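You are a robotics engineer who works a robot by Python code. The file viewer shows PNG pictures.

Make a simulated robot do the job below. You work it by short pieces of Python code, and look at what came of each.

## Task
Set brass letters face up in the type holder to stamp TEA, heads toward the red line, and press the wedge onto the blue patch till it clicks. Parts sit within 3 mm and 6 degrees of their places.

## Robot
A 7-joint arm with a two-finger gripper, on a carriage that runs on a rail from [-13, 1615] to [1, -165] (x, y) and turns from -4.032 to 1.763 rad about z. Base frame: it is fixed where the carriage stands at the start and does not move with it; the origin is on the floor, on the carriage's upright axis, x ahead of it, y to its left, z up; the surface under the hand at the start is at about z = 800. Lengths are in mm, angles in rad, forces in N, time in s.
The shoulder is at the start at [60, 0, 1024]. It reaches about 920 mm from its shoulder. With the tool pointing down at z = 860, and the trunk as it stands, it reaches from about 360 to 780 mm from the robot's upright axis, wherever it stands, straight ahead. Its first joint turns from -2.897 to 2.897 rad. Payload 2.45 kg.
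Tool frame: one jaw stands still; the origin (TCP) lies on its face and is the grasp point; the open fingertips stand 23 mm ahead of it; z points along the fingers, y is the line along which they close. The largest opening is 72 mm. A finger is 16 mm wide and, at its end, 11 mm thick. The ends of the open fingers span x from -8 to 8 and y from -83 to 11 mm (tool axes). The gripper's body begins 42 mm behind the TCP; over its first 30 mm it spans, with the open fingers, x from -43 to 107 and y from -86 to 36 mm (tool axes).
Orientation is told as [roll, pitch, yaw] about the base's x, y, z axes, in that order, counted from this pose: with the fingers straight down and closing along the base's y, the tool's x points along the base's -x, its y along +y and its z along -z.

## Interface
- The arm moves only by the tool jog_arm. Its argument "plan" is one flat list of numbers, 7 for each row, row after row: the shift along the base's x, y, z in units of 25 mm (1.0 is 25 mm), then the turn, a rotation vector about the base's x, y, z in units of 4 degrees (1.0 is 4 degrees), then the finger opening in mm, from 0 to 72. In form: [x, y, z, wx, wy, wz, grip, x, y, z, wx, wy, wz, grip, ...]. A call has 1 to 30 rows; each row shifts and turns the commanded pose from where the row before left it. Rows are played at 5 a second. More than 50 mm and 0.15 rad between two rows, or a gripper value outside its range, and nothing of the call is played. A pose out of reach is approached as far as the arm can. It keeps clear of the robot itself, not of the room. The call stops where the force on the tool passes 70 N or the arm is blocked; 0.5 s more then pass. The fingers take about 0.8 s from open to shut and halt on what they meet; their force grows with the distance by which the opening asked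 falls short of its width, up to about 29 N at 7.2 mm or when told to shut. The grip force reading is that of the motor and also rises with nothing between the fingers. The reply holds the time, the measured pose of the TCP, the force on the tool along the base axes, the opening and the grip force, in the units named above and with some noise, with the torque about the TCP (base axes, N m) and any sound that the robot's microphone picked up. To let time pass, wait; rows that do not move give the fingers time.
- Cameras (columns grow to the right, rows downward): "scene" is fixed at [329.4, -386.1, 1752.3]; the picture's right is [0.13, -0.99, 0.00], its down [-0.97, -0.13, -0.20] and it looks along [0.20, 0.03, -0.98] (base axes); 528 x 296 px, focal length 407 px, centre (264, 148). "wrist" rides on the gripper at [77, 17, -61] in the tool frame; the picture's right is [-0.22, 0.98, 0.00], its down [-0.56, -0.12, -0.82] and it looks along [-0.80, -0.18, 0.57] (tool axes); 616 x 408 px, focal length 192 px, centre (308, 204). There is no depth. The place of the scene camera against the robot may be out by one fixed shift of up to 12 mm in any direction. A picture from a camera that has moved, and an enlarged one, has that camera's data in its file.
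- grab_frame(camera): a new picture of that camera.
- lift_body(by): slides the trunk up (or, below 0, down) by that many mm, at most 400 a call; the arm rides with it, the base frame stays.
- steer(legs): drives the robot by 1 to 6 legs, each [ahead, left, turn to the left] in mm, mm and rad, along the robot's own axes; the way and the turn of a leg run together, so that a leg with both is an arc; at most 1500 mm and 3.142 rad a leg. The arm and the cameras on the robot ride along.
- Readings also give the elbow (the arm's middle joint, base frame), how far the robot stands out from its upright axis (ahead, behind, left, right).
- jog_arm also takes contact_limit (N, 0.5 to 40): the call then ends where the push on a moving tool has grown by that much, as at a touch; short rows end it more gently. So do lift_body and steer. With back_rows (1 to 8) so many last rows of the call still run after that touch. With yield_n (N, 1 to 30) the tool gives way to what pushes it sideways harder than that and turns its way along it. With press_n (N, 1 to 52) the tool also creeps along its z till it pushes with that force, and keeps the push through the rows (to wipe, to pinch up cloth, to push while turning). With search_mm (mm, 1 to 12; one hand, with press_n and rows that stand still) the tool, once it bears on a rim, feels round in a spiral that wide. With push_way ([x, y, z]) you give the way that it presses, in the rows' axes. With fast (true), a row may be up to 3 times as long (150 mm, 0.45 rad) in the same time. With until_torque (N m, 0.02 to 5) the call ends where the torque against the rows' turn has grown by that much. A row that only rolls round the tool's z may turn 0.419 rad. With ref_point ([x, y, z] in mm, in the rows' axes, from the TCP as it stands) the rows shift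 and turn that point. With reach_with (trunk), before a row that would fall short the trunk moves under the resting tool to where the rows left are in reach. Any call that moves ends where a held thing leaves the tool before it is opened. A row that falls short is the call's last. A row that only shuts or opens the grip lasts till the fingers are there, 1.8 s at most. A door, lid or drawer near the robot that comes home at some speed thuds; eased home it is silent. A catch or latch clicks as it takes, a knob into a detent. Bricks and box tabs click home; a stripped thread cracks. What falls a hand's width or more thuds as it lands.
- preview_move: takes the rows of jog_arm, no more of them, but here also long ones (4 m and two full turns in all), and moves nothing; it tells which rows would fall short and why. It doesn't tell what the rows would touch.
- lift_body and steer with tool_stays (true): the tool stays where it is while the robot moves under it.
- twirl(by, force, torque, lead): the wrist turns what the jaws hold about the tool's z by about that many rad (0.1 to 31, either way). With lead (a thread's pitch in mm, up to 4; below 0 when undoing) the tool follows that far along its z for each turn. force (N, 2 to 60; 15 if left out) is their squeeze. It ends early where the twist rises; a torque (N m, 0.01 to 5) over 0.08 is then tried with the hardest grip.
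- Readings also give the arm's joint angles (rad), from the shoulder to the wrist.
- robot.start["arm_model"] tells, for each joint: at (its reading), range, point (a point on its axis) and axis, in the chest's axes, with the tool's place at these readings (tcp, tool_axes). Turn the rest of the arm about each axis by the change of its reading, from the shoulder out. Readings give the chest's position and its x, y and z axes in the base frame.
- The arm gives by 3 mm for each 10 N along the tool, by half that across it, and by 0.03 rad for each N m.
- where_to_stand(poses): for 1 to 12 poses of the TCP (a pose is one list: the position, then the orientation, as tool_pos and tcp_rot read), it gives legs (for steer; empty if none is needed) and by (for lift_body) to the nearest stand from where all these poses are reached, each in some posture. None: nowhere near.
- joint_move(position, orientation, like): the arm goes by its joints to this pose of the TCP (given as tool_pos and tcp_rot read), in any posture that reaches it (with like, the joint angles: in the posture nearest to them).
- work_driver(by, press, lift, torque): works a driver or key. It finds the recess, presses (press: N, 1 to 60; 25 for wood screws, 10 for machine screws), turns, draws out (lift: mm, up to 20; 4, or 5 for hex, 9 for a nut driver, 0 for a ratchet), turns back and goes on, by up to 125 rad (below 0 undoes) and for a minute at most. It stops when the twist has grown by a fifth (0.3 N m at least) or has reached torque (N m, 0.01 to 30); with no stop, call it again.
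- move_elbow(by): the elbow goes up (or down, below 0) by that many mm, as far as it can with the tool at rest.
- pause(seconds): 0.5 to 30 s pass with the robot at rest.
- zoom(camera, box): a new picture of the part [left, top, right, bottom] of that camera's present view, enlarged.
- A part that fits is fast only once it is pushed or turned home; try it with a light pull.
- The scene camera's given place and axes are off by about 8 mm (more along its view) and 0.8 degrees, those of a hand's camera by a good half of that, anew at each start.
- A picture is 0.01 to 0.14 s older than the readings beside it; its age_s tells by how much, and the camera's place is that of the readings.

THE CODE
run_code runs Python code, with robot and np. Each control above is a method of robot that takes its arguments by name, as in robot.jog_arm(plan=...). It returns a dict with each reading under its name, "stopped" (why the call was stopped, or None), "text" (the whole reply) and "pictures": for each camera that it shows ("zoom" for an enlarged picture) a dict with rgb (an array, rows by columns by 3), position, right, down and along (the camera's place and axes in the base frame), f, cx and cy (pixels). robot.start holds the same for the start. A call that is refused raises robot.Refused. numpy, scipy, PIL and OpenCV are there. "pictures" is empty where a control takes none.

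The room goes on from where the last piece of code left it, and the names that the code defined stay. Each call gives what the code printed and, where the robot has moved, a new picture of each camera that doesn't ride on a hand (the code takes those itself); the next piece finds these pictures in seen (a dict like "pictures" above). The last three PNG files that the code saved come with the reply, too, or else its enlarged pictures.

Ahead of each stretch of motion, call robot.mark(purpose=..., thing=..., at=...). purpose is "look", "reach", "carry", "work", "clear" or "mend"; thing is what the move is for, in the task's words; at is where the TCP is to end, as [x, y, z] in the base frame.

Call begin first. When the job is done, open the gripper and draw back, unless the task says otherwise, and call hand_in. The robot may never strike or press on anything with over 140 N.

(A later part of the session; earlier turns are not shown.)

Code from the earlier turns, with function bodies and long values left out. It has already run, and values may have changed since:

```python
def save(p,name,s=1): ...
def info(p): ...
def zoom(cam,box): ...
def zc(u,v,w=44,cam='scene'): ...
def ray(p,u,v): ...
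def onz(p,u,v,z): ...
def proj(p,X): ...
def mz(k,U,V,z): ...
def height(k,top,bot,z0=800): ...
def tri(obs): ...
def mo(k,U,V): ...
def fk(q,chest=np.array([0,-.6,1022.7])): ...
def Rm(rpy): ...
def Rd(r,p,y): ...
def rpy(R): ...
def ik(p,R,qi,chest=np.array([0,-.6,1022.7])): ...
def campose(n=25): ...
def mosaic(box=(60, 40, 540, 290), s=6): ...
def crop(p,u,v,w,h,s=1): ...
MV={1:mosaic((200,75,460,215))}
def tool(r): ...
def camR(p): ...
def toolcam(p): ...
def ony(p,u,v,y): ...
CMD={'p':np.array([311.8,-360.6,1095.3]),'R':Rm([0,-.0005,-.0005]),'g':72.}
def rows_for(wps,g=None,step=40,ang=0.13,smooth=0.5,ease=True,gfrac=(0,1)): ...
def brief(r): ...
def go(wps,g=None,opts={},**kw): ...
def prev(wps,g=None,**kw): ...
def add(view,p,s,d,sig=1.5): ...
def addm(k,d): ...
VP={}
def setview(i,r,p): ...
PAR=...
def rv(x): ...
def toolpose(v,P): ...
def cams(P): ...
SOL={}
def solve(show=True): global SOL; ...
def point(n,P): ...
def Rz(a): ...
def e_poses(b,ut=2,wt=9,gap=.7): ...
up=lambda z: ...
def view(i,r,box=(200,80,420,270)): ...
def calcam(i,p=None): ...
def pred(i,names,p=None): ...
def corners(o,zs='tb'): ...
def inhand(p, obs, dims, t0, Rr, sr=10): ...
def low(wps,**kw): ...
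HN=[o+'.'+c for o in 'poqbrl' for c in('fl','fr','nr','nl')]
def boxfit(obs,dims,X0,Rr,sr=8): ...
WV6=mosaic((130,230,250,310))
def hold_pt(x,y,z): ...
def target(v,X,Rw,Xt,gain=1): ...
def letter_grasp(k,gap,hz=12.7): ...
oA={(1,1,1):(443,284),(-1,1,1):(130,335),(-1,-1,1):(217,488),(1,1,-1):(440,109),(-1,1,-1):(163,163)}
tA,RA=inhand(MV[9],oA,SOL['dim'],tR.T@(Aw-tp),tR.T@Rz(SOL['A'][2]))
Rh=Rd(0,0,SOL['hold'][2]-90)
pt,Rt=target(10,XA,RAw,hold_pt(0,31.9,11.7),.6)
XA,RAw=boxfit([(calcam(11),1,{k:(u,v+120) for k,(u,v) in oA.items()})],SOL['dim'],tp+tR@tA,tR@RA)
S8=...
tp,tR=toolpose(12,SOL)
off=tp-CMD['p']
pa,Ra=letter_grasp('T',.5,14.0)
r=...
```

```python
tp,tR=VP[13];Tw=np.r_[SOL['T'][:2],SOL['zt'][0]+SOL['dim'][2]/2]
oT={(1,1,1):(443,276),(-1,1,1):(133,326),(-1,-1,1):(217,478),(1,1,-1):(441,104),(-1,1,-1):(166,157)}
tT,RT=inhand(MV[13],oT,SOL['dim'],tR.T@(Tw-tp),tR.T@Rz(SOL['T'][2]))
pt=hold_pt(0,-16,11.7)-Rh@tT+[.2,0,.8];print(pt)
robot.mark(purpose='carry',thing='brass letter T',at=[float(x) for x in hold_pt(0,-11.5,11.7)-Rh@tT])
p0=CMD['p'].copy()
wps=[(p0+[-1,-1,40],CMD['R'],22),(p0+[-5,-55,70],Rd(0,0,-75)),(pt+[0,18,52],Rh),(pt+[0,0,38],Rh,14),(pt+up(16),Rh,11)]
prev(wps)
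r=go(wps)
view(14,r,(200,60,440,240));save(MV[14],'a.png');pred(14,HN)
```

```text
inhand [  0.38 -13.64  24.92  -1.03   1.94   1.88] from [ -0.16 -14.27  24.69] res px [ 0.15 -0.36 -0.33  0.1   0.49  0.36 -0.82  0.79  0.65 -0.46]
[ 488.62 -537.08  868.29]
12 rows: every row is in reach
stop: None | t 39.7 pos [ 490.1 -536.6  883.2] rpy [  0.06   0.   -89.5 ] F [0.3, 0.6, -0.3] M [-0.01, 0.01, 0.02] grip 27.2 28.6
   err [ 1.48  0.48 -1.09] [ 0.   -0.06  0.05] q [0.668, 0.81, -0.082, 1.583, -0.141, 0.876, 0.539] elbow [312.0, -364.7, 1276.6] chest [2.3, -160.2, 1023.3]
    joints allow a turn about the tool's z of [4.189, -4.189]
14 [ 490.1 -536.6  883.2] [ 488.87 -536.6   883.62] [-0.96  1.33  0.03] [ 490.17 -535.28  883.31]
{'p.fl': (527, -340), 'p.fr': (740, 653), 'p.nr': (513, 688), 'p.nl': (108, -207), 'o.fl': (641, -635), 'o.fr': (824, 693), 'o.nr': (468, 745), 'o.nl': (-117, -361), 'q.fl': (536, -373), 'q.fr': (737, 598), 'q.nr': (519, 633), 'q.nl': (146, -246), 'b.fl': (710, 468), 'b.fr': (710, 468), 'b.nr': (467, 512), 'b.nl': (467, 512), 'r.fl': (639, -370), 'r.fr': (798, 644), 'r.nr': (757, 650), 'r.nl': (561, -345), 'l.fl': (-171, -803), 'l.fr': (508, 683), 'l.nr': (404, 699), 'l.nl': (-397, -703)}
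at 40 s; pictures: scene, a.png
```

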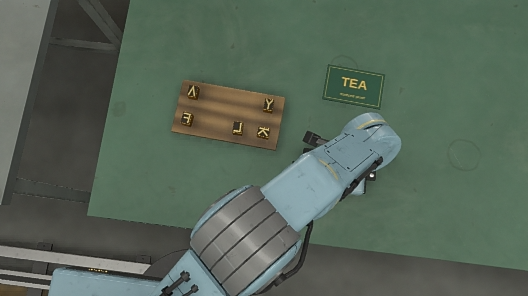

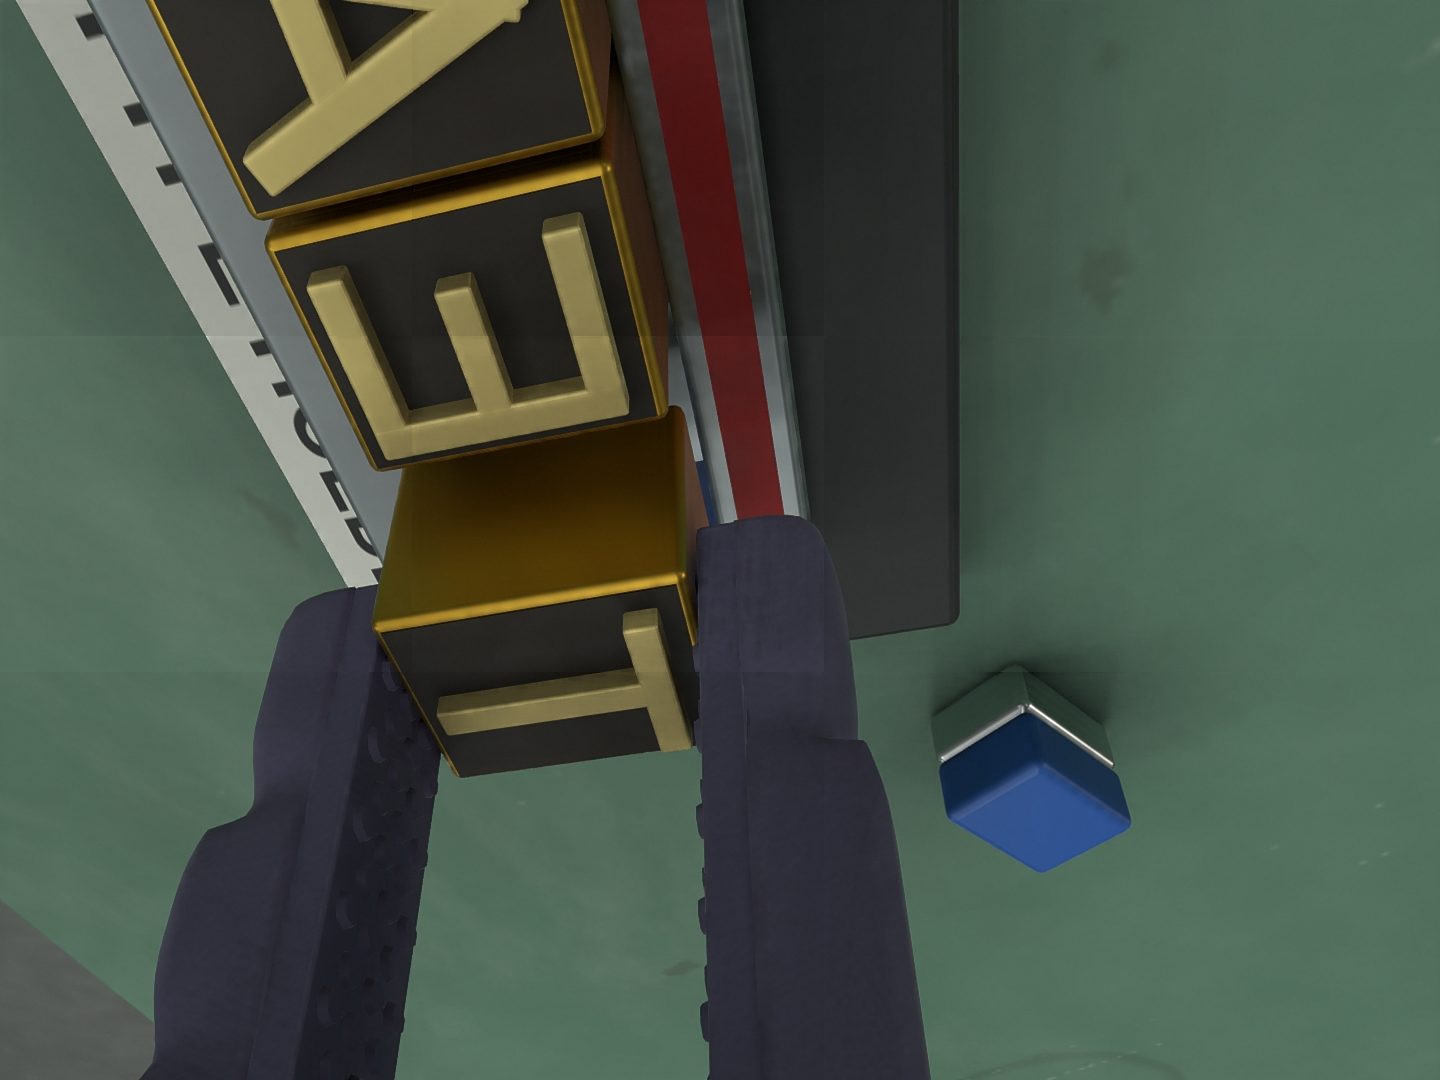

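```python
PAR['Eh']=([474.4,-511.6,.5],[.35,.35,1]);PAR['Ah']=([474.9,-488.2,.5],[.3,.3,1])
add(14,MV[14],1,{'Eh.flt':(611,162),'Eh.frt':(668,419),'Eh.nrt':(375,472),'Eh.nlt':(264,240),'Ah.frt':(605,139),'Ah.nrt':(256,220),'b.fl':(704,461)},2.5)
add('S',S8,2,{'Eh.flt':(477,246),'Eh.frt':(583,258),'Eh.nrt':(571,397),'Eh.nlt':(461,383),'Ah.flt':(361,233),'Ah.frt':(468,243),'Ah.nrt':(455,381),'Ah.nlt':(347,368)},2.5)
PAR['W']=([525.,-635,-52],[50,50,10]);PAR['wd']=([28.,19,28,19,12,28],[3,3,3,3,5,5])
add(14,MV[14],1,{'W.nlb':(1017,662),'W.nrb':(931,717),'W.flb':(1103,724),'W.nlm':(1026,708),'W.nrm':(940,763),'W.flm':(1115,768),'W.nlt':(1042,765),'W.nrt':(948,817),'W.flt':(1133,823),'W.frt':(1042,873)},3)
add(11,MV[11],1.5,{'W.nlb':(1176,1070),'W.nrb':(1062,1128),'W.flb':(1289,1140),'W.nlm':(1188,1136),'W.nrm':(1075,1195),'W.flm':(1306,1200),'W.nlt':(1208,1222),'W.nrt':(1086,1275),'W.flt':(1328,1282),'W.frt':(1210,1334)},4)
add(6,WV6,1,{'W.nlt':(397,222),'W.nrt':(334,120),'W.frt':(210,248),'W.nrm':(401,115),'W.nlm':(464,207),'W.nrb':(447,107),'W.nlb':(508,196)},3.5)
addm('wedge',{'W.nlt':(660,716),'W.flt':(777,652),'W.frt':(834,738),'W.nrt':(717,810)})
solve(['v14','W','wd','Eh','Ah','hold','q','zt','dim'])
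for k in('Eh','Ah'):print(k,Rz(-SOL['hold'][2])@(np.r_[SOL[k][:2],0]-np.r_[SOL['hold'][:2],0]))
c=calcam(14)
for u,v in[(638,0),(708,0),(737,519),(783,514)]:print(Rz(-SOL['hold'][2])@(onz(c,u,v,SOL['p'][2]+.2)-hold_pt(0,0,0)),SOL['r'])
tp,tR=toolpose(14,SOL);print('off',tp-CMD['p'])
XT,RTw=boxfit([(c,1,{k:(u+240,v+300) for k,(u,v) in oT.items()})],SOL['dim'],tp+tR@tT,tR@RT)
save(crop(MV[14],1030,770,260,260,3),'a.png')
```

```text
rms 0.6292043558732815 [(('S', 'q.fl'), array([-3.1, -0.7])), ((0, 'Y.nlt'), array([-4.3,  0.3])), ((2, 'o.nl'), array([-3.3,  0.9])), ((2, 'b.fl'), array([ 2.9, -0.3])), ((2, 'q.fr'), array([ 3.4, -0.3])), ((3, 'Y.flb'), array([-2.5,  0.2])), ((4, 'o.fl'), array([-0.2,  3. ])), ((14, 'b.fl'), array([ 3.8, -0.3])), (('S', 'W.nlt'), array([0.3, 3. ]))]
zt [801.27] +- [0.4]
dim [27.16 21.23 23.42] +- [0.07 0.07 0.11]
hold [ 474.71 -520.51    0.49] +- [0.2  0.21 0.06]
q [831.02 -23.8 ] +- [0.41 0.27]
Eh [ 474.74 -511.61    0.02] +- [0.21 0.21 0.32]
Ah [ 474.73 -488.72    0.35] +- [0.2  0.22 0.39]
W [ 532.32 -632.32  -51.1 ] +- [0.29 0.41 0.43]
wd [26.18 18.55 26.6  19.05 10.3  22.85] +- [0.44 0.3  0.34 0.3  0.32 0.29]
v14 [-0.5  -0.23  0.45 -0.62 -0.2  -0.21] +- [0.24 0.27 0.31 1.17 1.17 1.07]
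Eh [0.11 8.9  0.  ]
Ah [ 0.3  31.79  0.  ]
[16.88 24.37  9.95] [16.75 21.75 43.64]
[22.02 23.24  9.95] [16.75 21.75 43.64]
[ 16.8  -24.55   9.95] [16.75 21.75 43.64]
[ 21.79 -24.94   9.95] [16.75 21.75 43.64]
off [ 0.36  0.25 -0.44]
box [ 475.39 -536.57  858.95] prior [ 475.38 -536.57  858.92] in holder [  0.55 -16.07  16.22] rot deg [ 0.21 -0.04 -0.29] res [ 0. -0. -1.  0.  0.  0. -1.  1.  0. -1.]
at 40 s; pictures: a.png
```

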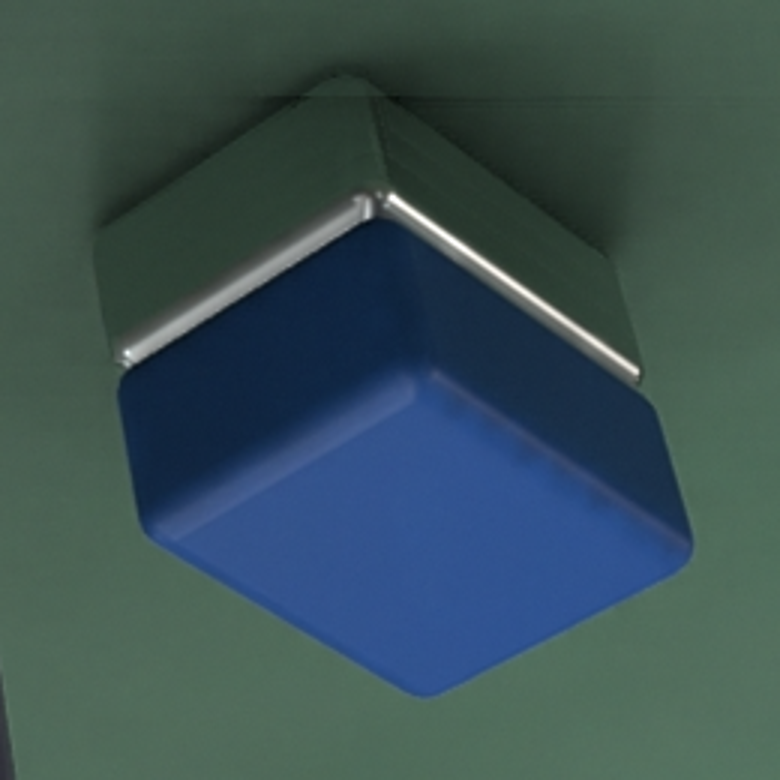

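```python
pt,Rt=target(14,XT,RTw,hold_pt(-.1,-11.0,11.7),.6);print(pt,pt-CMD['p'])
r=go([(pt+[0,-4.3,13.5],Rt,3),(pt+[0,-3,1.5],Rt,3),(pt+[0,0,.2],Rt,1.6)],opts=dict(contact_limit=5))
view(15,r,(200,60,440,240));save(MV[15],'a.png');pred(15,HN+corners('Ah','t')+corners('Eh','t')+corners('W'))
tp,tR=VP[15];print(tp+tR@tT-hold_pt(0,-11,11.7))
```

```text
[ 487.94 -531.93  868.06] [ -0.68   5.16 -16.23]
stop: None | t 42.0 pos [ 488.5 -532.1  867.4] rpy [  0.06  -0.11 -89.5 ] F [1.1, -1.1, 1.2] M [-0.04, -0.05, 0.05] grip 27.2 28.7
   err [ 0.56 -0.17 -0.86] [ 0.01 -0.08 -0.13] q [0.665, 0.829, -0.082, 1.602, -0.124, 0.827, 0.555] elbow [315.5, -363.2, 1266.3] chest [2.4, -160.2, 1023.3]
    joints allow a turn about the tool's z of [4.189, -4.189]
15 [ 488.5 -532.1  867.4] [ 486.26 -533.83  868.39] [-0.49  1.19 -0.2 ] [ 488.89 -532.57  867.9 ]
{'p.fl': (562, -207), 'p.fr': (767, 764), 'p.nr': (529, 796), 'p.nl': (102, -71), 'o.fl': (696, -515), 'o.fr': (854, 802), 'o.nr': (481, 849), 'o.nl': (-148, -229), 'q.fl': (569, -254), 'q.fr': (763, 703), 'q.nr': (534, 736), 'q.nl': (143, -124), 'b.fl': (738, 579), 'b.fr': (738, 579), 'b.nr': (482, 621), 'b.nl': (482, 621), 'r.fl': (687, -237), 'r.fr': (828, 756), 'r.nr': (785, 762), 'r.nl': (599, -212), 'l.fl': (-207, -722), 'l.fr': (520, 768), 'l.nr': (412, 783), 'l.nl': (-452, -616), 'Ah.flt': (544, -87), 'Ah.frt': (636, 307), 'Ah.nrt': (257, 385), 'Ah.nlt': (71, 43), 'Eh.flt': (641, 331), 'Eh.frt': (696, 573), 'Eh.nrt': (384, 622), 'Eh.nlt': (267, 405), 'W.flt': (1163, 914), 'W.frt': (1065, 958), 'W.nrt': (970, 907), 'W.nlt': (1070, 856), 'W.flb': (1129, 806), 'W.frb': (1041, 852), 'W.nrb': (953, 798), 'W.nlb': (1041, 745)}
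[-1.03 -1.23  0.24]
at 42 s; pictures: scene, a.png
```

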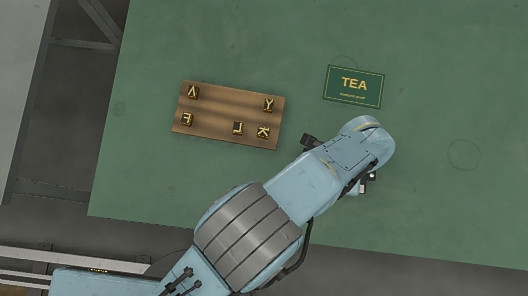

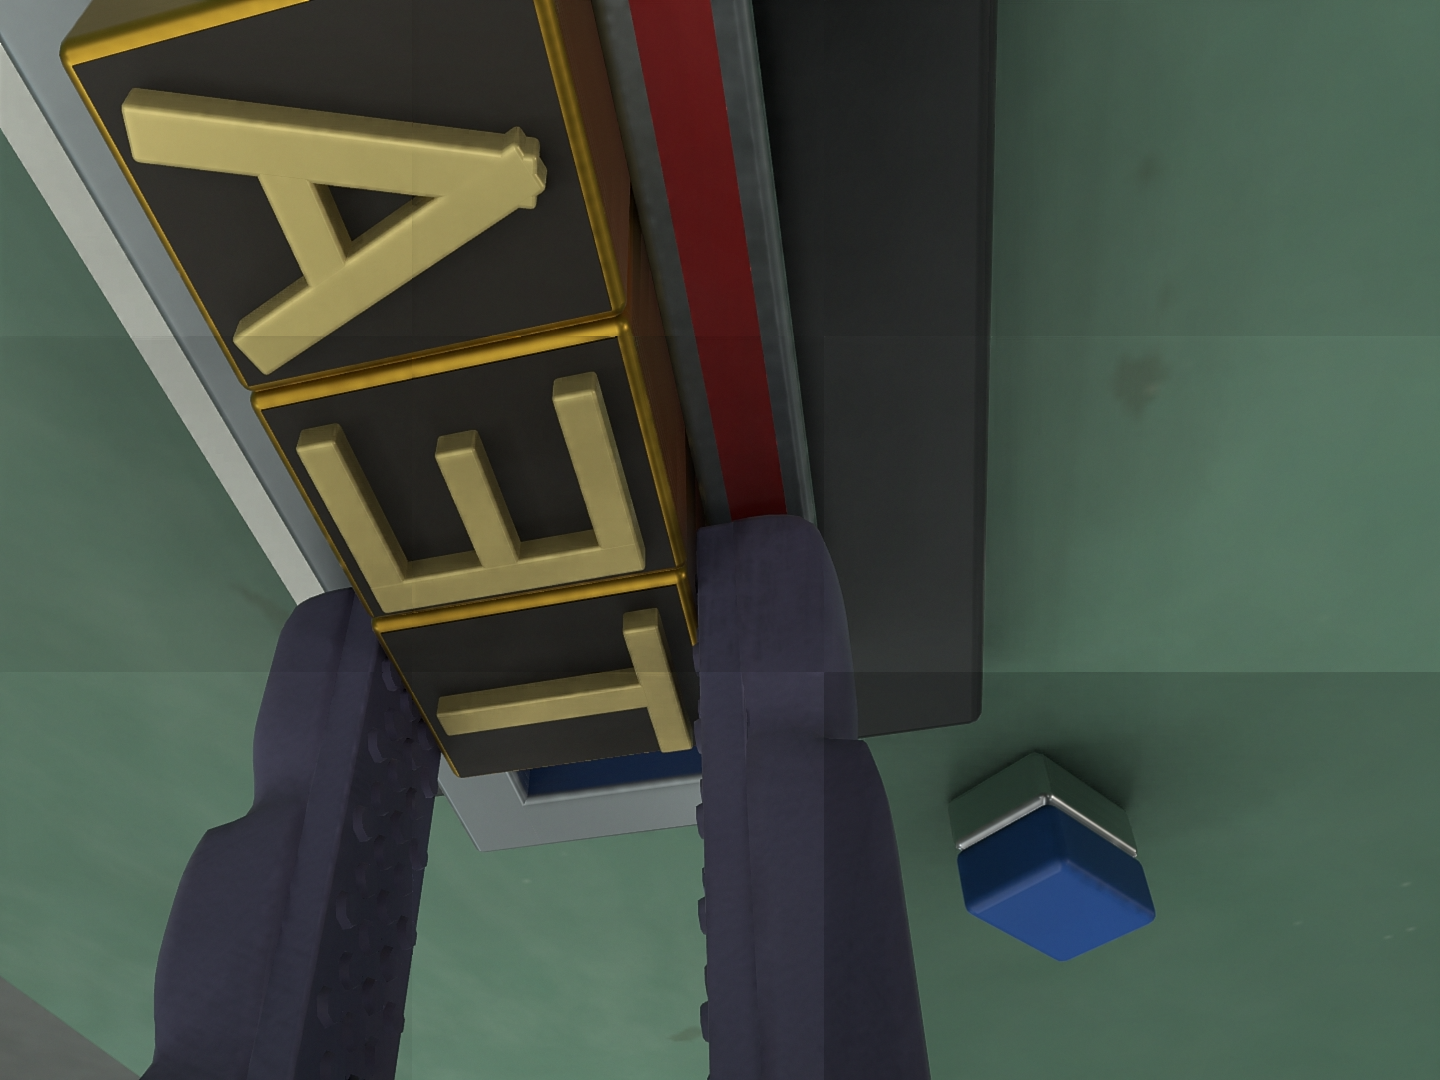

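```python
VP[15]=(np.array([488.4,-532.4,867.7]),VP[15][1])
add(15,MV[15],1,{'p.nr':(526,800),'o.nr':(479,853),'Ah.frt':(626,314),'Ah.nrt':(248,391),'Ah.nlt':(58,52),'W.flt':(1158,916),'W.frt':(1062,962),'W.nrt':(966,911),'W.nlb':(1036,749)},2)
solve(['v15','W'])
tp,tR=toolpose(15,SOL)
XT,RTw=boxfit([(calcam(15),1,{k:(u+240,v+300) for k,(u,v) in oT.items()})],SOL['dim'],tp+tR@tT,tR@RT)
pw,Rw=letter_grasp('W',3,13.3)
robot.mark(purpose='clear',thing='brass letter T',at=[float(x) for x in tp+[2,0,28]])
r=robot.jog_arm(plan=[0,0,0,0,0,0,36]);CMD['g']=36
robot.mark(purpose='reach',thing='wedge',at=[float(x) for x in pw])
p0=CMD['p'].copy()
wps=[(p0+[1.5,0,3],CMD['R'],4),(p0+[3,-2,26],CMD['R'],18),(pw+[-3,6,45],Rw),(pw+up(19),Rw,18)]
prev(wps)
r=go(wps)
view(16,r,(200,0,440,220));save(MV[16],'a.png');pred(16,corners('W','tmb')+HN)
S16=zc(344,165,110);save(S16,'b.png',2)
```

```text
rms 0.6288368999415621 [(('S', 'q.fl'), array([-3. , -0.7])), ((0, 'Y.nlt'), array([-4.3,  0.3])), ((2, 'o.nl'), array([-3.2,  0.9])), ((2, 'b.fl'), array([ 2.9, -0.3])), ((2, 'q.fr'), array([ 3.4, -0.3])), ((3, 'Y.flb'), array([-2.5,  0.2])), ((4, 'o.fl'), array([-0.2,  3. ])), ((14, 'b.fl'), array([ 4.1, -0.2])), (('S', 'W.nlt'), array([0.3, 3.2]))]
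W [ 532.36 -632.33  -50.93] +- [0.27 0.4  0.39]
v15 [-0.27 -0.27 -0.12  0.17  0.   -0.03] +- [0.22 0.24 0.25 1.09 1.15 1.02]
box [ 474.49 -532.52  842.66] prior [ 474.52 -532.44  842.65] in holder [ -0.4  -11.97  -0.12] rot deg [ 0.14 -0.01 -0.28] res [ 0. -0. -1.  0.  0.  0. -1.  1.  0. -1.]
12 rows: every row is in reach
stop: None | t 45.5 pos [ 542.2 -645.6  857.7] rpy [  -0.06   -0.17 -140.95] F [0.2, 0.3, 0.0] M [-0.01, 0.02, 0.0] grip 36.4 0.1
   err [-0.69 -0.3   1.11] [-0.06  0.17 -0.02] q [0.665, 1.138, -0.304, 0.965, -0.04, 1.269, 1.161] elbow [356.1, -405.3, 1160.8] chest [1.8, -159.8, 1022.0]
    joints allow a turn about the tool's z of [2.443, -4.538]
16 [ 542.2 -645.6  857.7] [ 541.81 -647.04  857.52] [-2.8   2.81  1.48] [ 542.82 -644.72  856.19]
{'W.flt': (642, 792), 'W.frt': (682, 947), 'W.nrt': (444, 986), 'W.nlt': (373, 844), 'W.flm': (642, 718), 'W.frm': (679, 868), 'W.nrm': (457, 908), 'W.nlm': (394, 768), 'W.flb': (643, 661), 'W.frb': (678, 811), 'W.nrb': (465, 851), 'W.nlb': (406, 711), 'p.fl': (-1740, 695), 'p.fr': (-280, 1068), 'p.nr': (-242, 1220), 'p.nl': (-1386, 970), 'o.fl': (-2152, 502), 'o.fr': (-179, 1037), 'o.nr': (-144, 1277), 'o.nl': (-1452, 1004), 'q.fl': (-1588, 623), 'q.fr': (-237, 998), 'q.nr': (-206, 1154), 'q.nl': (-1282, 898), 'b.fl': (-480, 930), 'b.fr': (-480, 930), 'b.nr': (-408, 1106), 'b.nl': (-408, 1106), 'r.fl': (-1854, 607), 'r.fr': (-296, 1022), 'r.nr': (-288, 1055), 'r.nl': (-1771, 672), 'l.fl': (-1406, 775), 'l.fr': (60, 1152), 'l.nr': (53, 1215), 'l.nl': (-1269, 900)}
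at 45 s; pictures: scene, a.png, b.png
```

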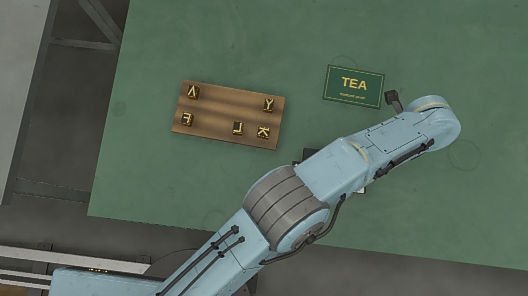

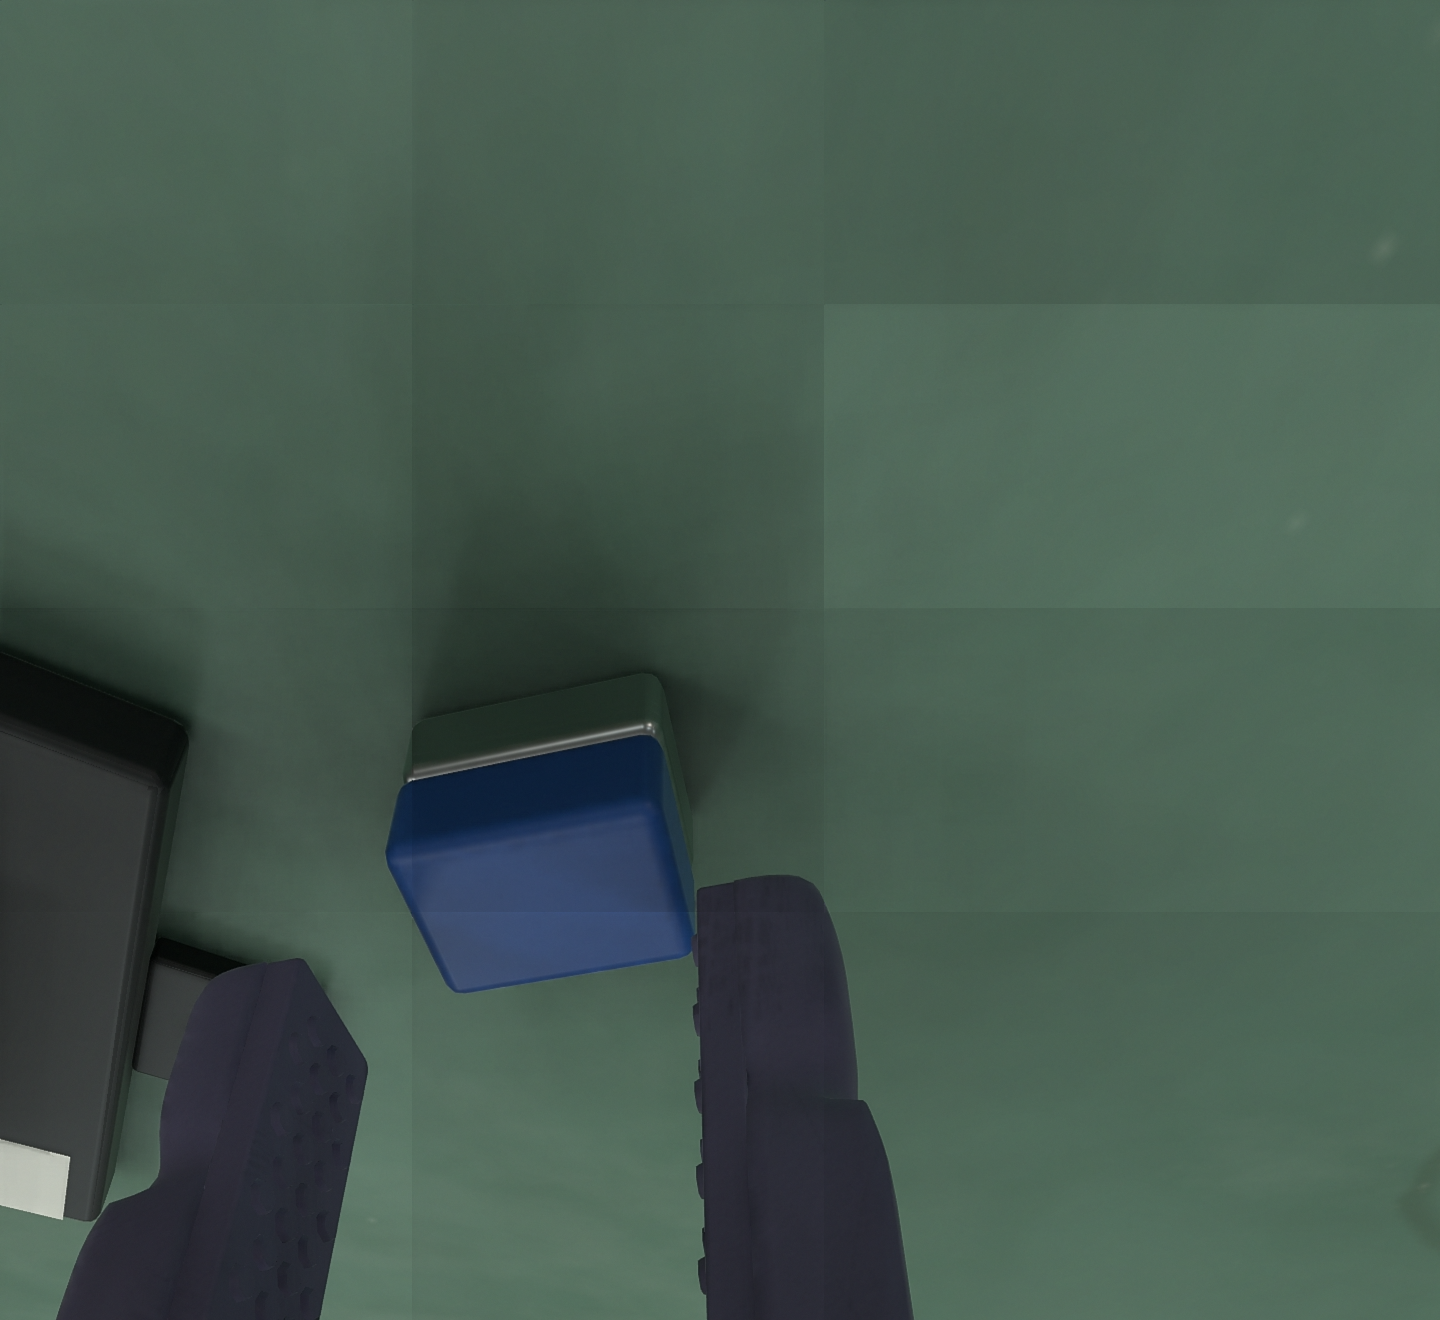

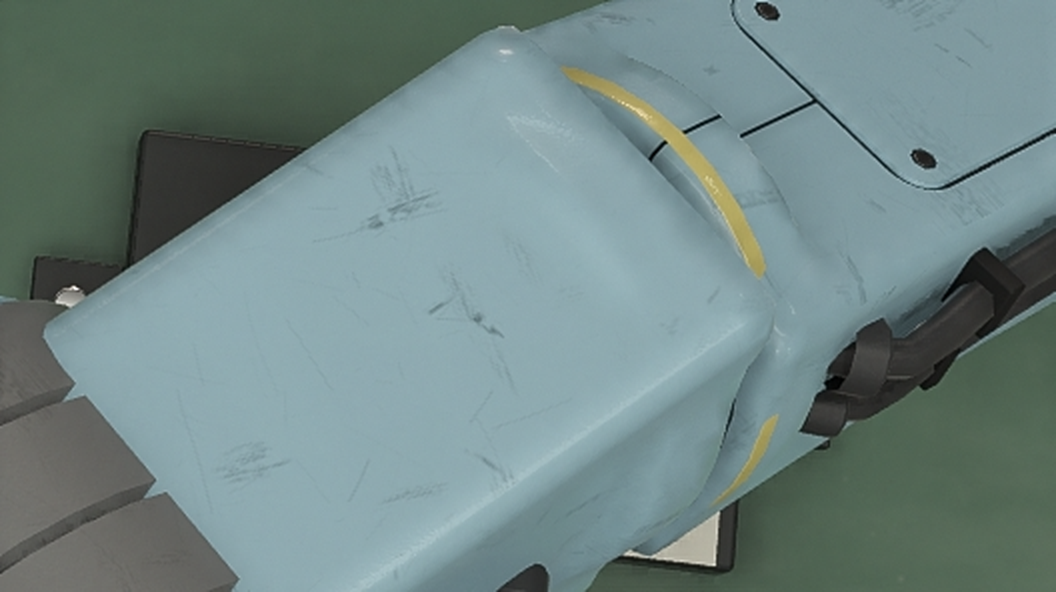

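```python
add(16,MV[16],1,{'W.flt':(655,806),'W.frt':(695,956),'W.nrt':(454,995),'W.nlt':(384,856),'W.flm':(654,729),'W.nlm':(405,780),'W.flb':(657,671),'W.nlb':(416,721),'l.fr':(70,1157),'l.nr':(63,1219)},2.5)
solve(['v16','W','wd'])
tp,tR=toolpose(16,SOL);off=tp-CMD['p'];print('off',off)
pw,Rw=letter_grasp('W',.7,13.3)
pw2,_=letter_grasp('W',2.5,13.3)
r=go([(pw2-off+up(9),Rw),(pw-off,Rw)],step=7,opts=dict(contact_limit=4))
if not r['stopped']:
    r=robot.jog_arm(plan=[0,0,0,0,0,0,0]);CMD['g']=0;brief(r)
view(17,r,(200,110,380,240));save(MV[17],'a.png',1.5);pred(17,corners('W','tmb')+['l.fr','l.nr'])
```

```text
rms 0.6251266577502193 [(('S', 'q.fl'), array([-3. , -0.7])), ((0, 'Y.nlt'), array([-4.3,  0.3])), ((2, 'o.nl'), array([-3.3,  0.9])), ((2, 'b.fl'), array([ 2.9, -0.3])), ((2, 'q.fr'), array([ 3.4, -0.2])), ((3, 'Y.flb'), array([-2.6,  0.2])), ((4, 'o.fl'), array([-0.2,  3. ])), ((14, 'b.fl'), array([ 4.1, -0.2])), (('S', 'W.nlt'), array([0.3, 3.3]))]
W [ 532.34 -632.61  -51.  ] +- [0.25 0.34 0.27]
wd [26.43 18.49 26.79 18.98 10.39 22.94] +- [0.24 0.25 0.21 0.19 0.25 0.2 ]
v16 [ 0.3   1.12 -0.36  0.21  0.2  -0.21] +- [0.35 0.34 0.36 1.19 1.16 1.13]
off [-0.59  0.09  0.67]
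stop: None | t 46.8 pos [ 543.5 -645.   836.2] rpy [  -0.06   -0.17 -140.83] F [0.5, 0.0, -0.2] M [0.02, 0.0, -0.01] grip 36.4 0.2
   err [ 1.51 -1.11 -0.7 ] [-0.06  0.17  0.16] q [0.663, 1.166, -0.3, 0.972, -0.019, 1.225, 1.171] elbow [361.9, -407.1, 1147.9] chest [2.0, -160.0, 1021.9]
    joints allow a turn about the tool's z of [2.443, -4.538]
stop: None | t 47.5 pos [ 543.3 -644.5  835.7] rpy [  -0.06   -0.11 -140.83] F [0.1, 0.9, 0.0] M [0.0, 0.03, 0.01] grip 26.9 29.1
   err [ 1.31 -0.61 -1.2 ] [-0.03  0.13  0.16] q [0.663, 1.164, -0.3, 0.972, -0.021, 1.227, 1.171] elbow [361.4, -407.1, 1146.4] chest [1.9, -159.9, 1021.9]
    mean force [-0.27, 0.09, 0.14]
    joints allow a turn about the tool's z of [2.443, -4.538]
17 [ 543.3 -644.5  835.7] [ 543.02 -644.64  838.06] [-2.93 -0.26  3.37] [ 543.81 -643.22  836.16]
{'W.flt': (657, 305), 'W.frt': (698, 450), 'W.nrt': (436, 486), 'W.nlt': (358, 353), 'W.flm': (656, 211), 'W.frm': (693, 355), 'W.nrm': (450, 392), 'W.nlm': (381, 259), 'W.flb': (656, 140), 'W.frb': (692, 286), 'W.nrb': (460, 324), 'W.nlb': (395, 189), 'l.fr': (30, 619), 'l.nr': (25, 676)}
at 48 s; pictures: scene, a.png
```

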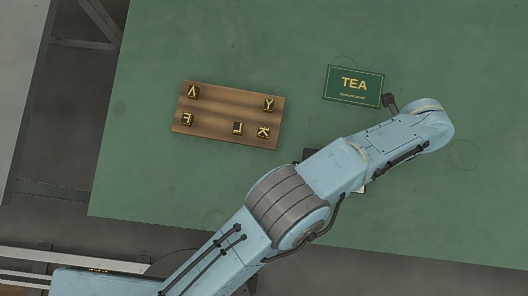

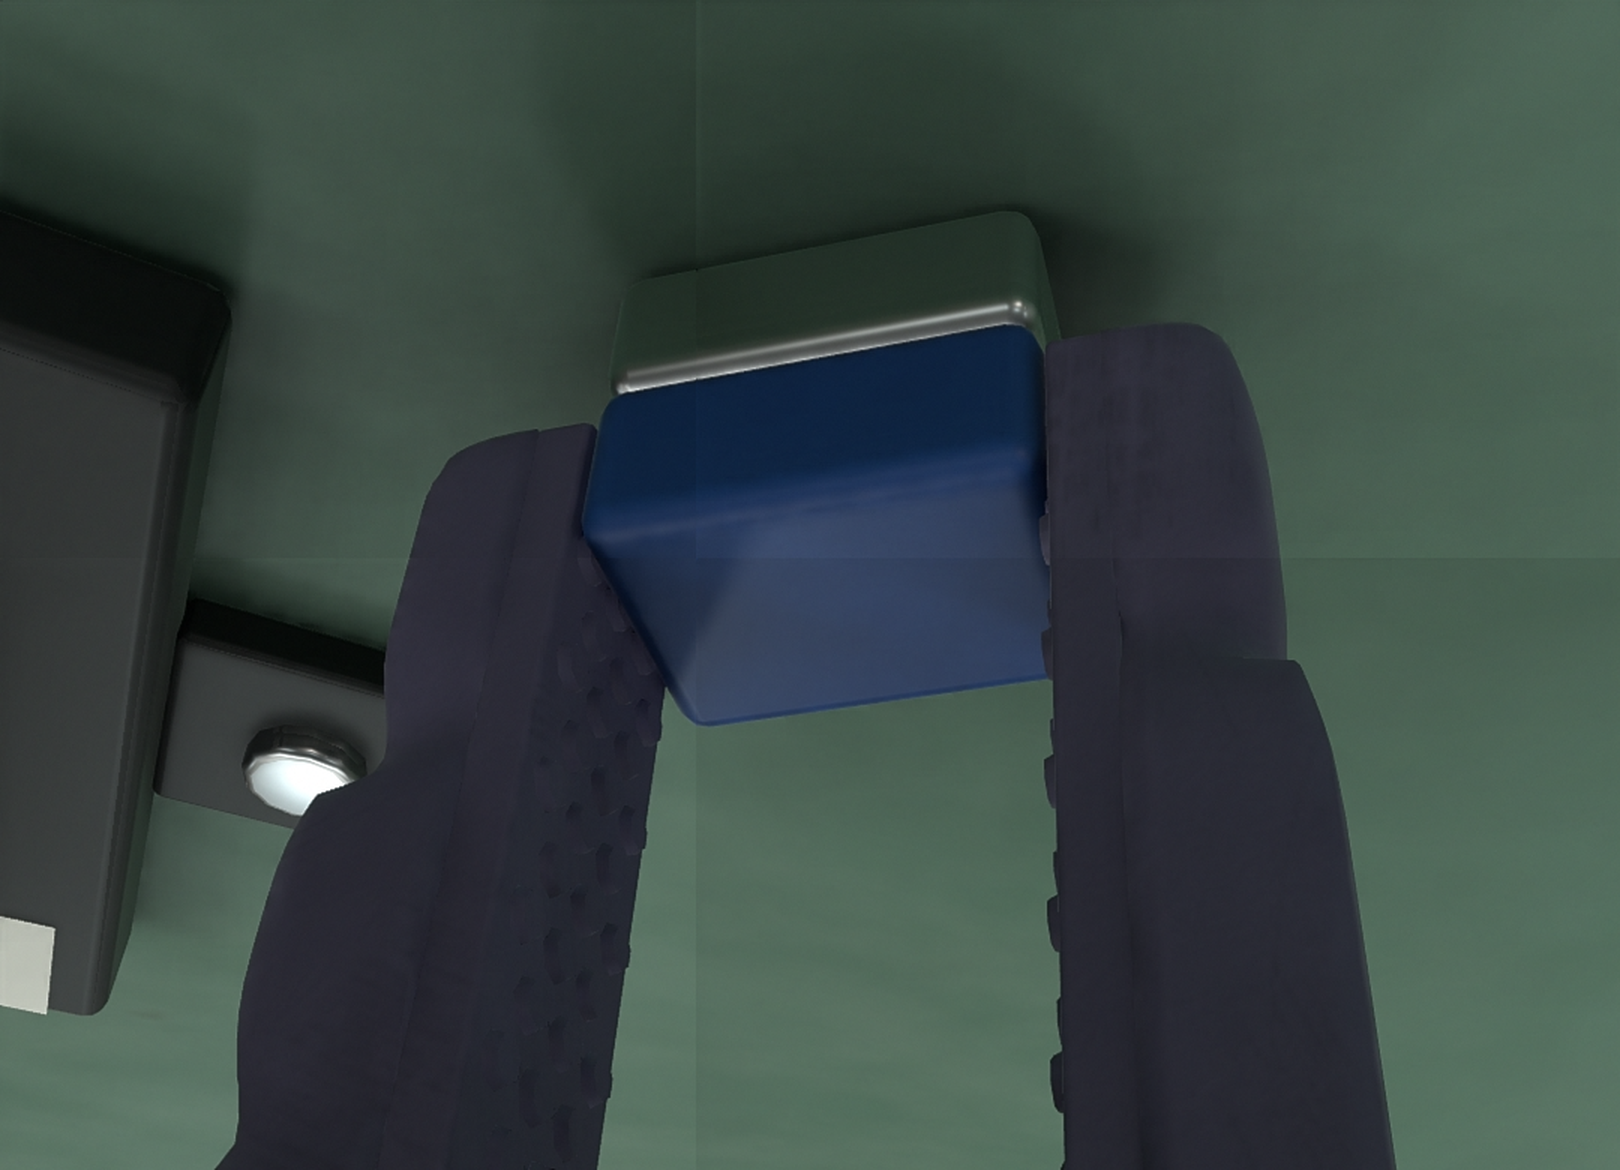

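```python
add(17,MV[17],1.5,{'l.fr':(55,927),'l.nr':(47,1014)},2)
solve(['v17'])
WD=np.array([26.7,18.8,22.94])
tp,tR=toolpose(17,SOL);Ww=np.r_[SOL['W'][:2],SOL['zt'][0]+WD[2]/2]
oW={k:(u/1.5,v/1.5) for k,(u,v) in {(1,1,1):(1030,462),(-1,1,1):(581,533),(-1,-1,1):(698,729),(1,1,-1):(1027,208),(-1,1,-1):(628,283)}.items()}
tW,RW=inhand(MV[17],oW,WD,tR.T@(Ww-tp),tR.T@Rz(SOL['W'][2]))
pt=hold_pt(0,-35.3,WD[2]/2)-Rh@tW+[-.4,0,.4];print(pt)
robot.mark(purpose='carry',thing='wedge',at=[float(x) for x in hold_pt(0,-33.2,11.5)-Rh@tW])
p0=CMD['p'].copy()
wps=[(p0+[-1,1,42],CMD['R'],22),(p0+[-20,30,66],Rd(0,0,-120)),(pt+[2,-10,36],Rh),(pt+[0,-1,26],Rh,12),(pt+up(15),Rh,10)]
prev(wps)
r=go(wps)
view(18,r,(200,30,400,220));save(MV[18],'a.png');pred(18,HN+corners('Ah','t'))
```

```text
rms 0.6250166910195064 [(('S', 'q.fl'), array([-3. , -0.7])), ((0, 'Y.nlt'), array([-4.2,  0.3])), ((2, 'o.nl'), array([-3.3,  0.9])), ((2, 'b.fl'), array([ 2.9, -0.3])), ((2, 'q.fr'), array([ 3.5, -0.2])), ((3, 'Y.flb'), array([-2.6,  0.2])), ((4, 'o.fl'), array([-0.2,  3. ])), ((14, 'b.fl'), array([ 4.1, -0.2])), (('S', 'W.nlt'), array([0.3, 3.3]))]
v17 [-0.05  0.56  0.15  0.11  0.05 -0.31] +- [0.46 0.3  0.33 1.2  1.17 1.19]
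inhand [ -1.38 -13.57  24.04  -1.22   2.99  -4.76] from [ -1.2  -15.5   24.33] res px [ 0.29 -0.65  1.18  0.55 -2.26  0.04 -0.57 -0.23  1.03  0.09]
[ 488.2  -554.56  866.95]
13 rows: every row is in reach
stop: None | t 50.5 pos [ 487.6 -555.2  881.6] rpy [  0.    -0.06 -89.73] F [0.6, -0.3, -0.3] M [-0.01, -0.01, -0.02] grip 26.9 28.8
   err [-0.6  -0.64 -0.35] [-0.06 -0.   -0.18] q [0.686, 0.836, -0.094, 1.534, -0.14, 0.904, 0.506] elbow [312.3, -370.2, 1265.5] chest [1.9, -159.8, 1022.0]
    joints allow a turn about the tool's z of [4.189, -4.014]
18 [ 487.6 -555.2  881.6] [ 488.23 -555.08  882.01] [-1.85 -1.33 -0.03] [ 488.6  -553.07  879.67]
{'p.fl': (439, -699), 'p.fr': (732, 720), 'p.nr': (478, 764), 'p.nl': (-80, -479), 'o.fl': (575, -1204), 'o.fr': (827, 770), 'o.nr': (431, 835), 'o.nl': (-392, -724), 'q.fl': (459, -692), 'q.fr': (729, 664), 'q.nr': (486, 708), 'q.nl': (-19, -491), 'b.fl': (696, 499), 'b.fr': (696, 499), 'b.nr': (422, 556), 'b.nl': (422, 556), 'r.fl': (583, -750), 'r.fr': (797, 708), 'r.nr': (751, 716), 'r.nl': (482, -708), 'l.fl': (-450, -1267), 'l.fr': (481, 782), 'l.nr': (368, 801), 'l.nl': (-719, -1102), 'Ah.flt': (398, -650), 'Ah.frt': (543, -8), 'Ah.nrt': (120, 118), 'Ah.nlt': (-145, -426)}
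at 51 s; pictures: scene, a.png
```

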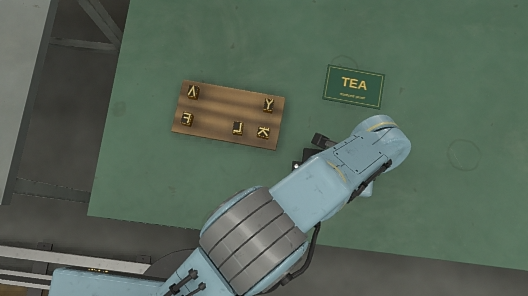

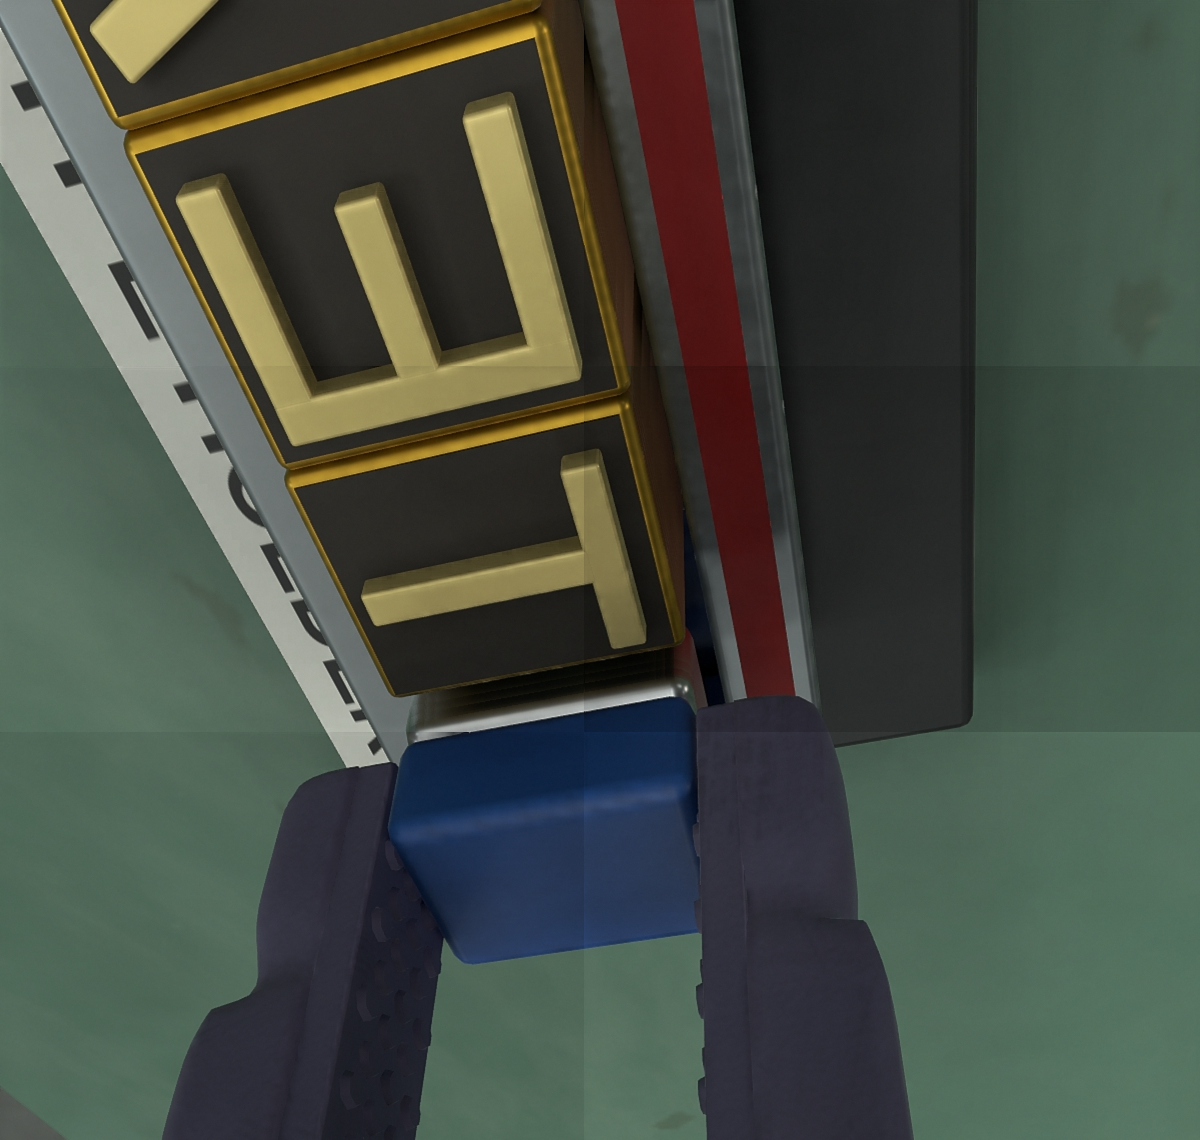

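```python
_point2=point
PAR['k1']=([521.,-595,813],[10,10,5])
def point(n,P): return P[n] if n[0]=='k' else _point2(n,P)
for v,s,uv in((18,1,(972,724)),(14,1,(959,622)),(15,1,(980,719)),(11,1.5,(1103,1057)),(10,1.5,(1088,967))):add(v,MV[v],s,{'k1':uv},2)
PAR['Th']=([474.5,-532.5,.3],[2,2,1]);PAR['E2h']=([474.5,-511,.3],[2,2,1])
add(15,MV[15],1,{'Th.flt':(683,576),'Th.nlt':(373,626),'Th.nrt':(457,778),'E2h.flt':(627,323),'E2h.nlt':(250,401),'E2h.frt':(684,567),'E2h.nrt':(373,618)},2)
add(18,MV[18],1,{'Th.flt':(630,402),'Th.frt':(686,643),'Th.nrt':(394,698),'Th.nlt':(284,479),'E2h.flt':(545,21),'E2h.frt':(630,392),'E2h.nrt':(284,469),'E2h.nlt':(124,143),'Ah.nrt':(119,129)},2.5)
solve(['v18','v15','dim','p'])
for k in('Ah','E2h','Th'):print(k,Rz(-SOL['hold'][2])@(np.r_[SOL[k][:2],0]-np.r_[SOL['hold'][:2],0]))
c=calcam(18)
for u,v in[(615,0),(694,0),(747,697),(796,696)]:print(Rz(-SOL['hold'][2])@(onz(c,u,v,SOL['p'][2]+.2)-hold_pt(0,0,0)),SOL['r'])
tp,tR=toolpose(18,SOL);print('off',tp-CMD['p'])
XW,RWw=boxfit([(c,1,{k:(u,v+480) for k,(u,v) in oW.items()})],WD,tp+tR@tW,tR@RW)
```

```text
rms 0.6138732118322756 [(('S', 'q.fl'), array([-3. , -0.7])), ((0, 'Y.nlt'), array([-4.2,  0.3])), ((2, 'o.nl'), array([-3.3,  0.9])), ((2, 'b.fl'), array([ 2.9, -0.3])), ((2, 'q.fr'), array([ 3.5, -0.2])), ((3, 'Y.flb'), array([-2.6,  0.2])), ((4, 'o.fl'), array([-0.2,  3. ])), ((14, 'b.fl'), array([ 4.1, -0.2])), (('S', 'W.nlt'), array([0.3, 3.3]))]
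dim [27.23 21.25 23.46] +- [0.07 0.06 0.1 ]
p [ 29.24  87.9  840.8 ] +- [0.09 0.16 0.38]
v15 [-0.26 -0.46  0.04  0.03 -0.07 -0.03] +- [0.18 0.22 0.22 1.06 1.12 0.97]
v18 [ 0.02  0.35 -0.63  0.07 -0.08  0.07] +- [0.21 0.23 0.3  1.17 1.17 1.11]
Ah [ 0.25 32.05  0.  ]
E2h [ 0.06 10.14  0.  ]
Th [ -0.26 -11.82   0.  ]
[16.81 17.69  9.91] [16.77 21.78 43.71]
[21.91 16.55  9.91] [16.77 21.78 43.71]
[ 16.82 -40.1    9.91] [16.77 21.78 43.71]
[ 21.91 -41.09   9.91] [16.77 21.78 43.71]
off [-0.27 -0.23 -0.78]
box [ 474.44 -556.18  857.2 ] prior [ 474.39 -556.28  857.12] in holder [ -0.59 -35.4   14.64] rot deg [ 0.24 -0.16  0.09] res [ 0. -1.  1.  1. -2.  0. -0. -1.  1.  0.]
at 51 s; pictures: none, as the robot has not moved
```

```python
pt,Rt=target(18,XW,RWw,hold_pt(-.1,-33.0,WD[2]/2),.6);print(pt,pt-CMD['p'])
robot.mark(purpose='carry',thing='wedge',at=[float(x) for x in pt])
r=go([(pt+up(12.5),Rt,1.7),(pt,Rt,2.5)],opts=dict(contact_limit=4))
view(19,r,(200,80,400,240));save(MV[19],'a.png');pred(19,['p.nr','o.nr','k1']+corners('Th','t')+corners('E2h','t'))
tp,tR=VP[19];print(tp+tR@tW-hold_pt(0,-33,WD[2]/2))
```

```text
[ 488.72 -552.11  867.28] [  0.51   2.45 -14.67]
stop: None | t 52.5 pos [ 487.6 -554.7  866.7] rpy [  0.    -0.06 -89.73] F [0.0, 0.1, 1.9] M [0.02, 0.03, 0.01] grip 26.9 28.7
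   err [-1.12 -2.59 -0.58] [ 0.09 -0.1  -0.13] q [0.684, 0.855, -0.094, 1.539, -0.127, 0.873, 0.515] elbow [316.9, -370.2, 1262.3] chest [1.9, -159.8, 1022.0]
    joints allow a turn about the tool's z of [4.189, -4.189]
19 [ 487.6 -554.7  866.7] [ 488.52 -553.28  866.93] [ 0.19 -1.43  1.12] [ 489.32 -552.3   867.41]
{'p.nr': (468, 568), 'o.nr': (419, 636), 'k1': (989, 499), 'Th.flt': (625, 223), 'Th.frt': (686, 463), 'Th.nrt': (374, 515), 'Th.nlt': (252, 300), 'E2h.flt': (531, -170), 'E2h.frt': (627, 213), 'E2h.nrt': (250, 291), 'E2h.nlt': (62, -42)}
[-0.52 -1.69  0.23]
at 53 s; pictures: scene, a.png
```

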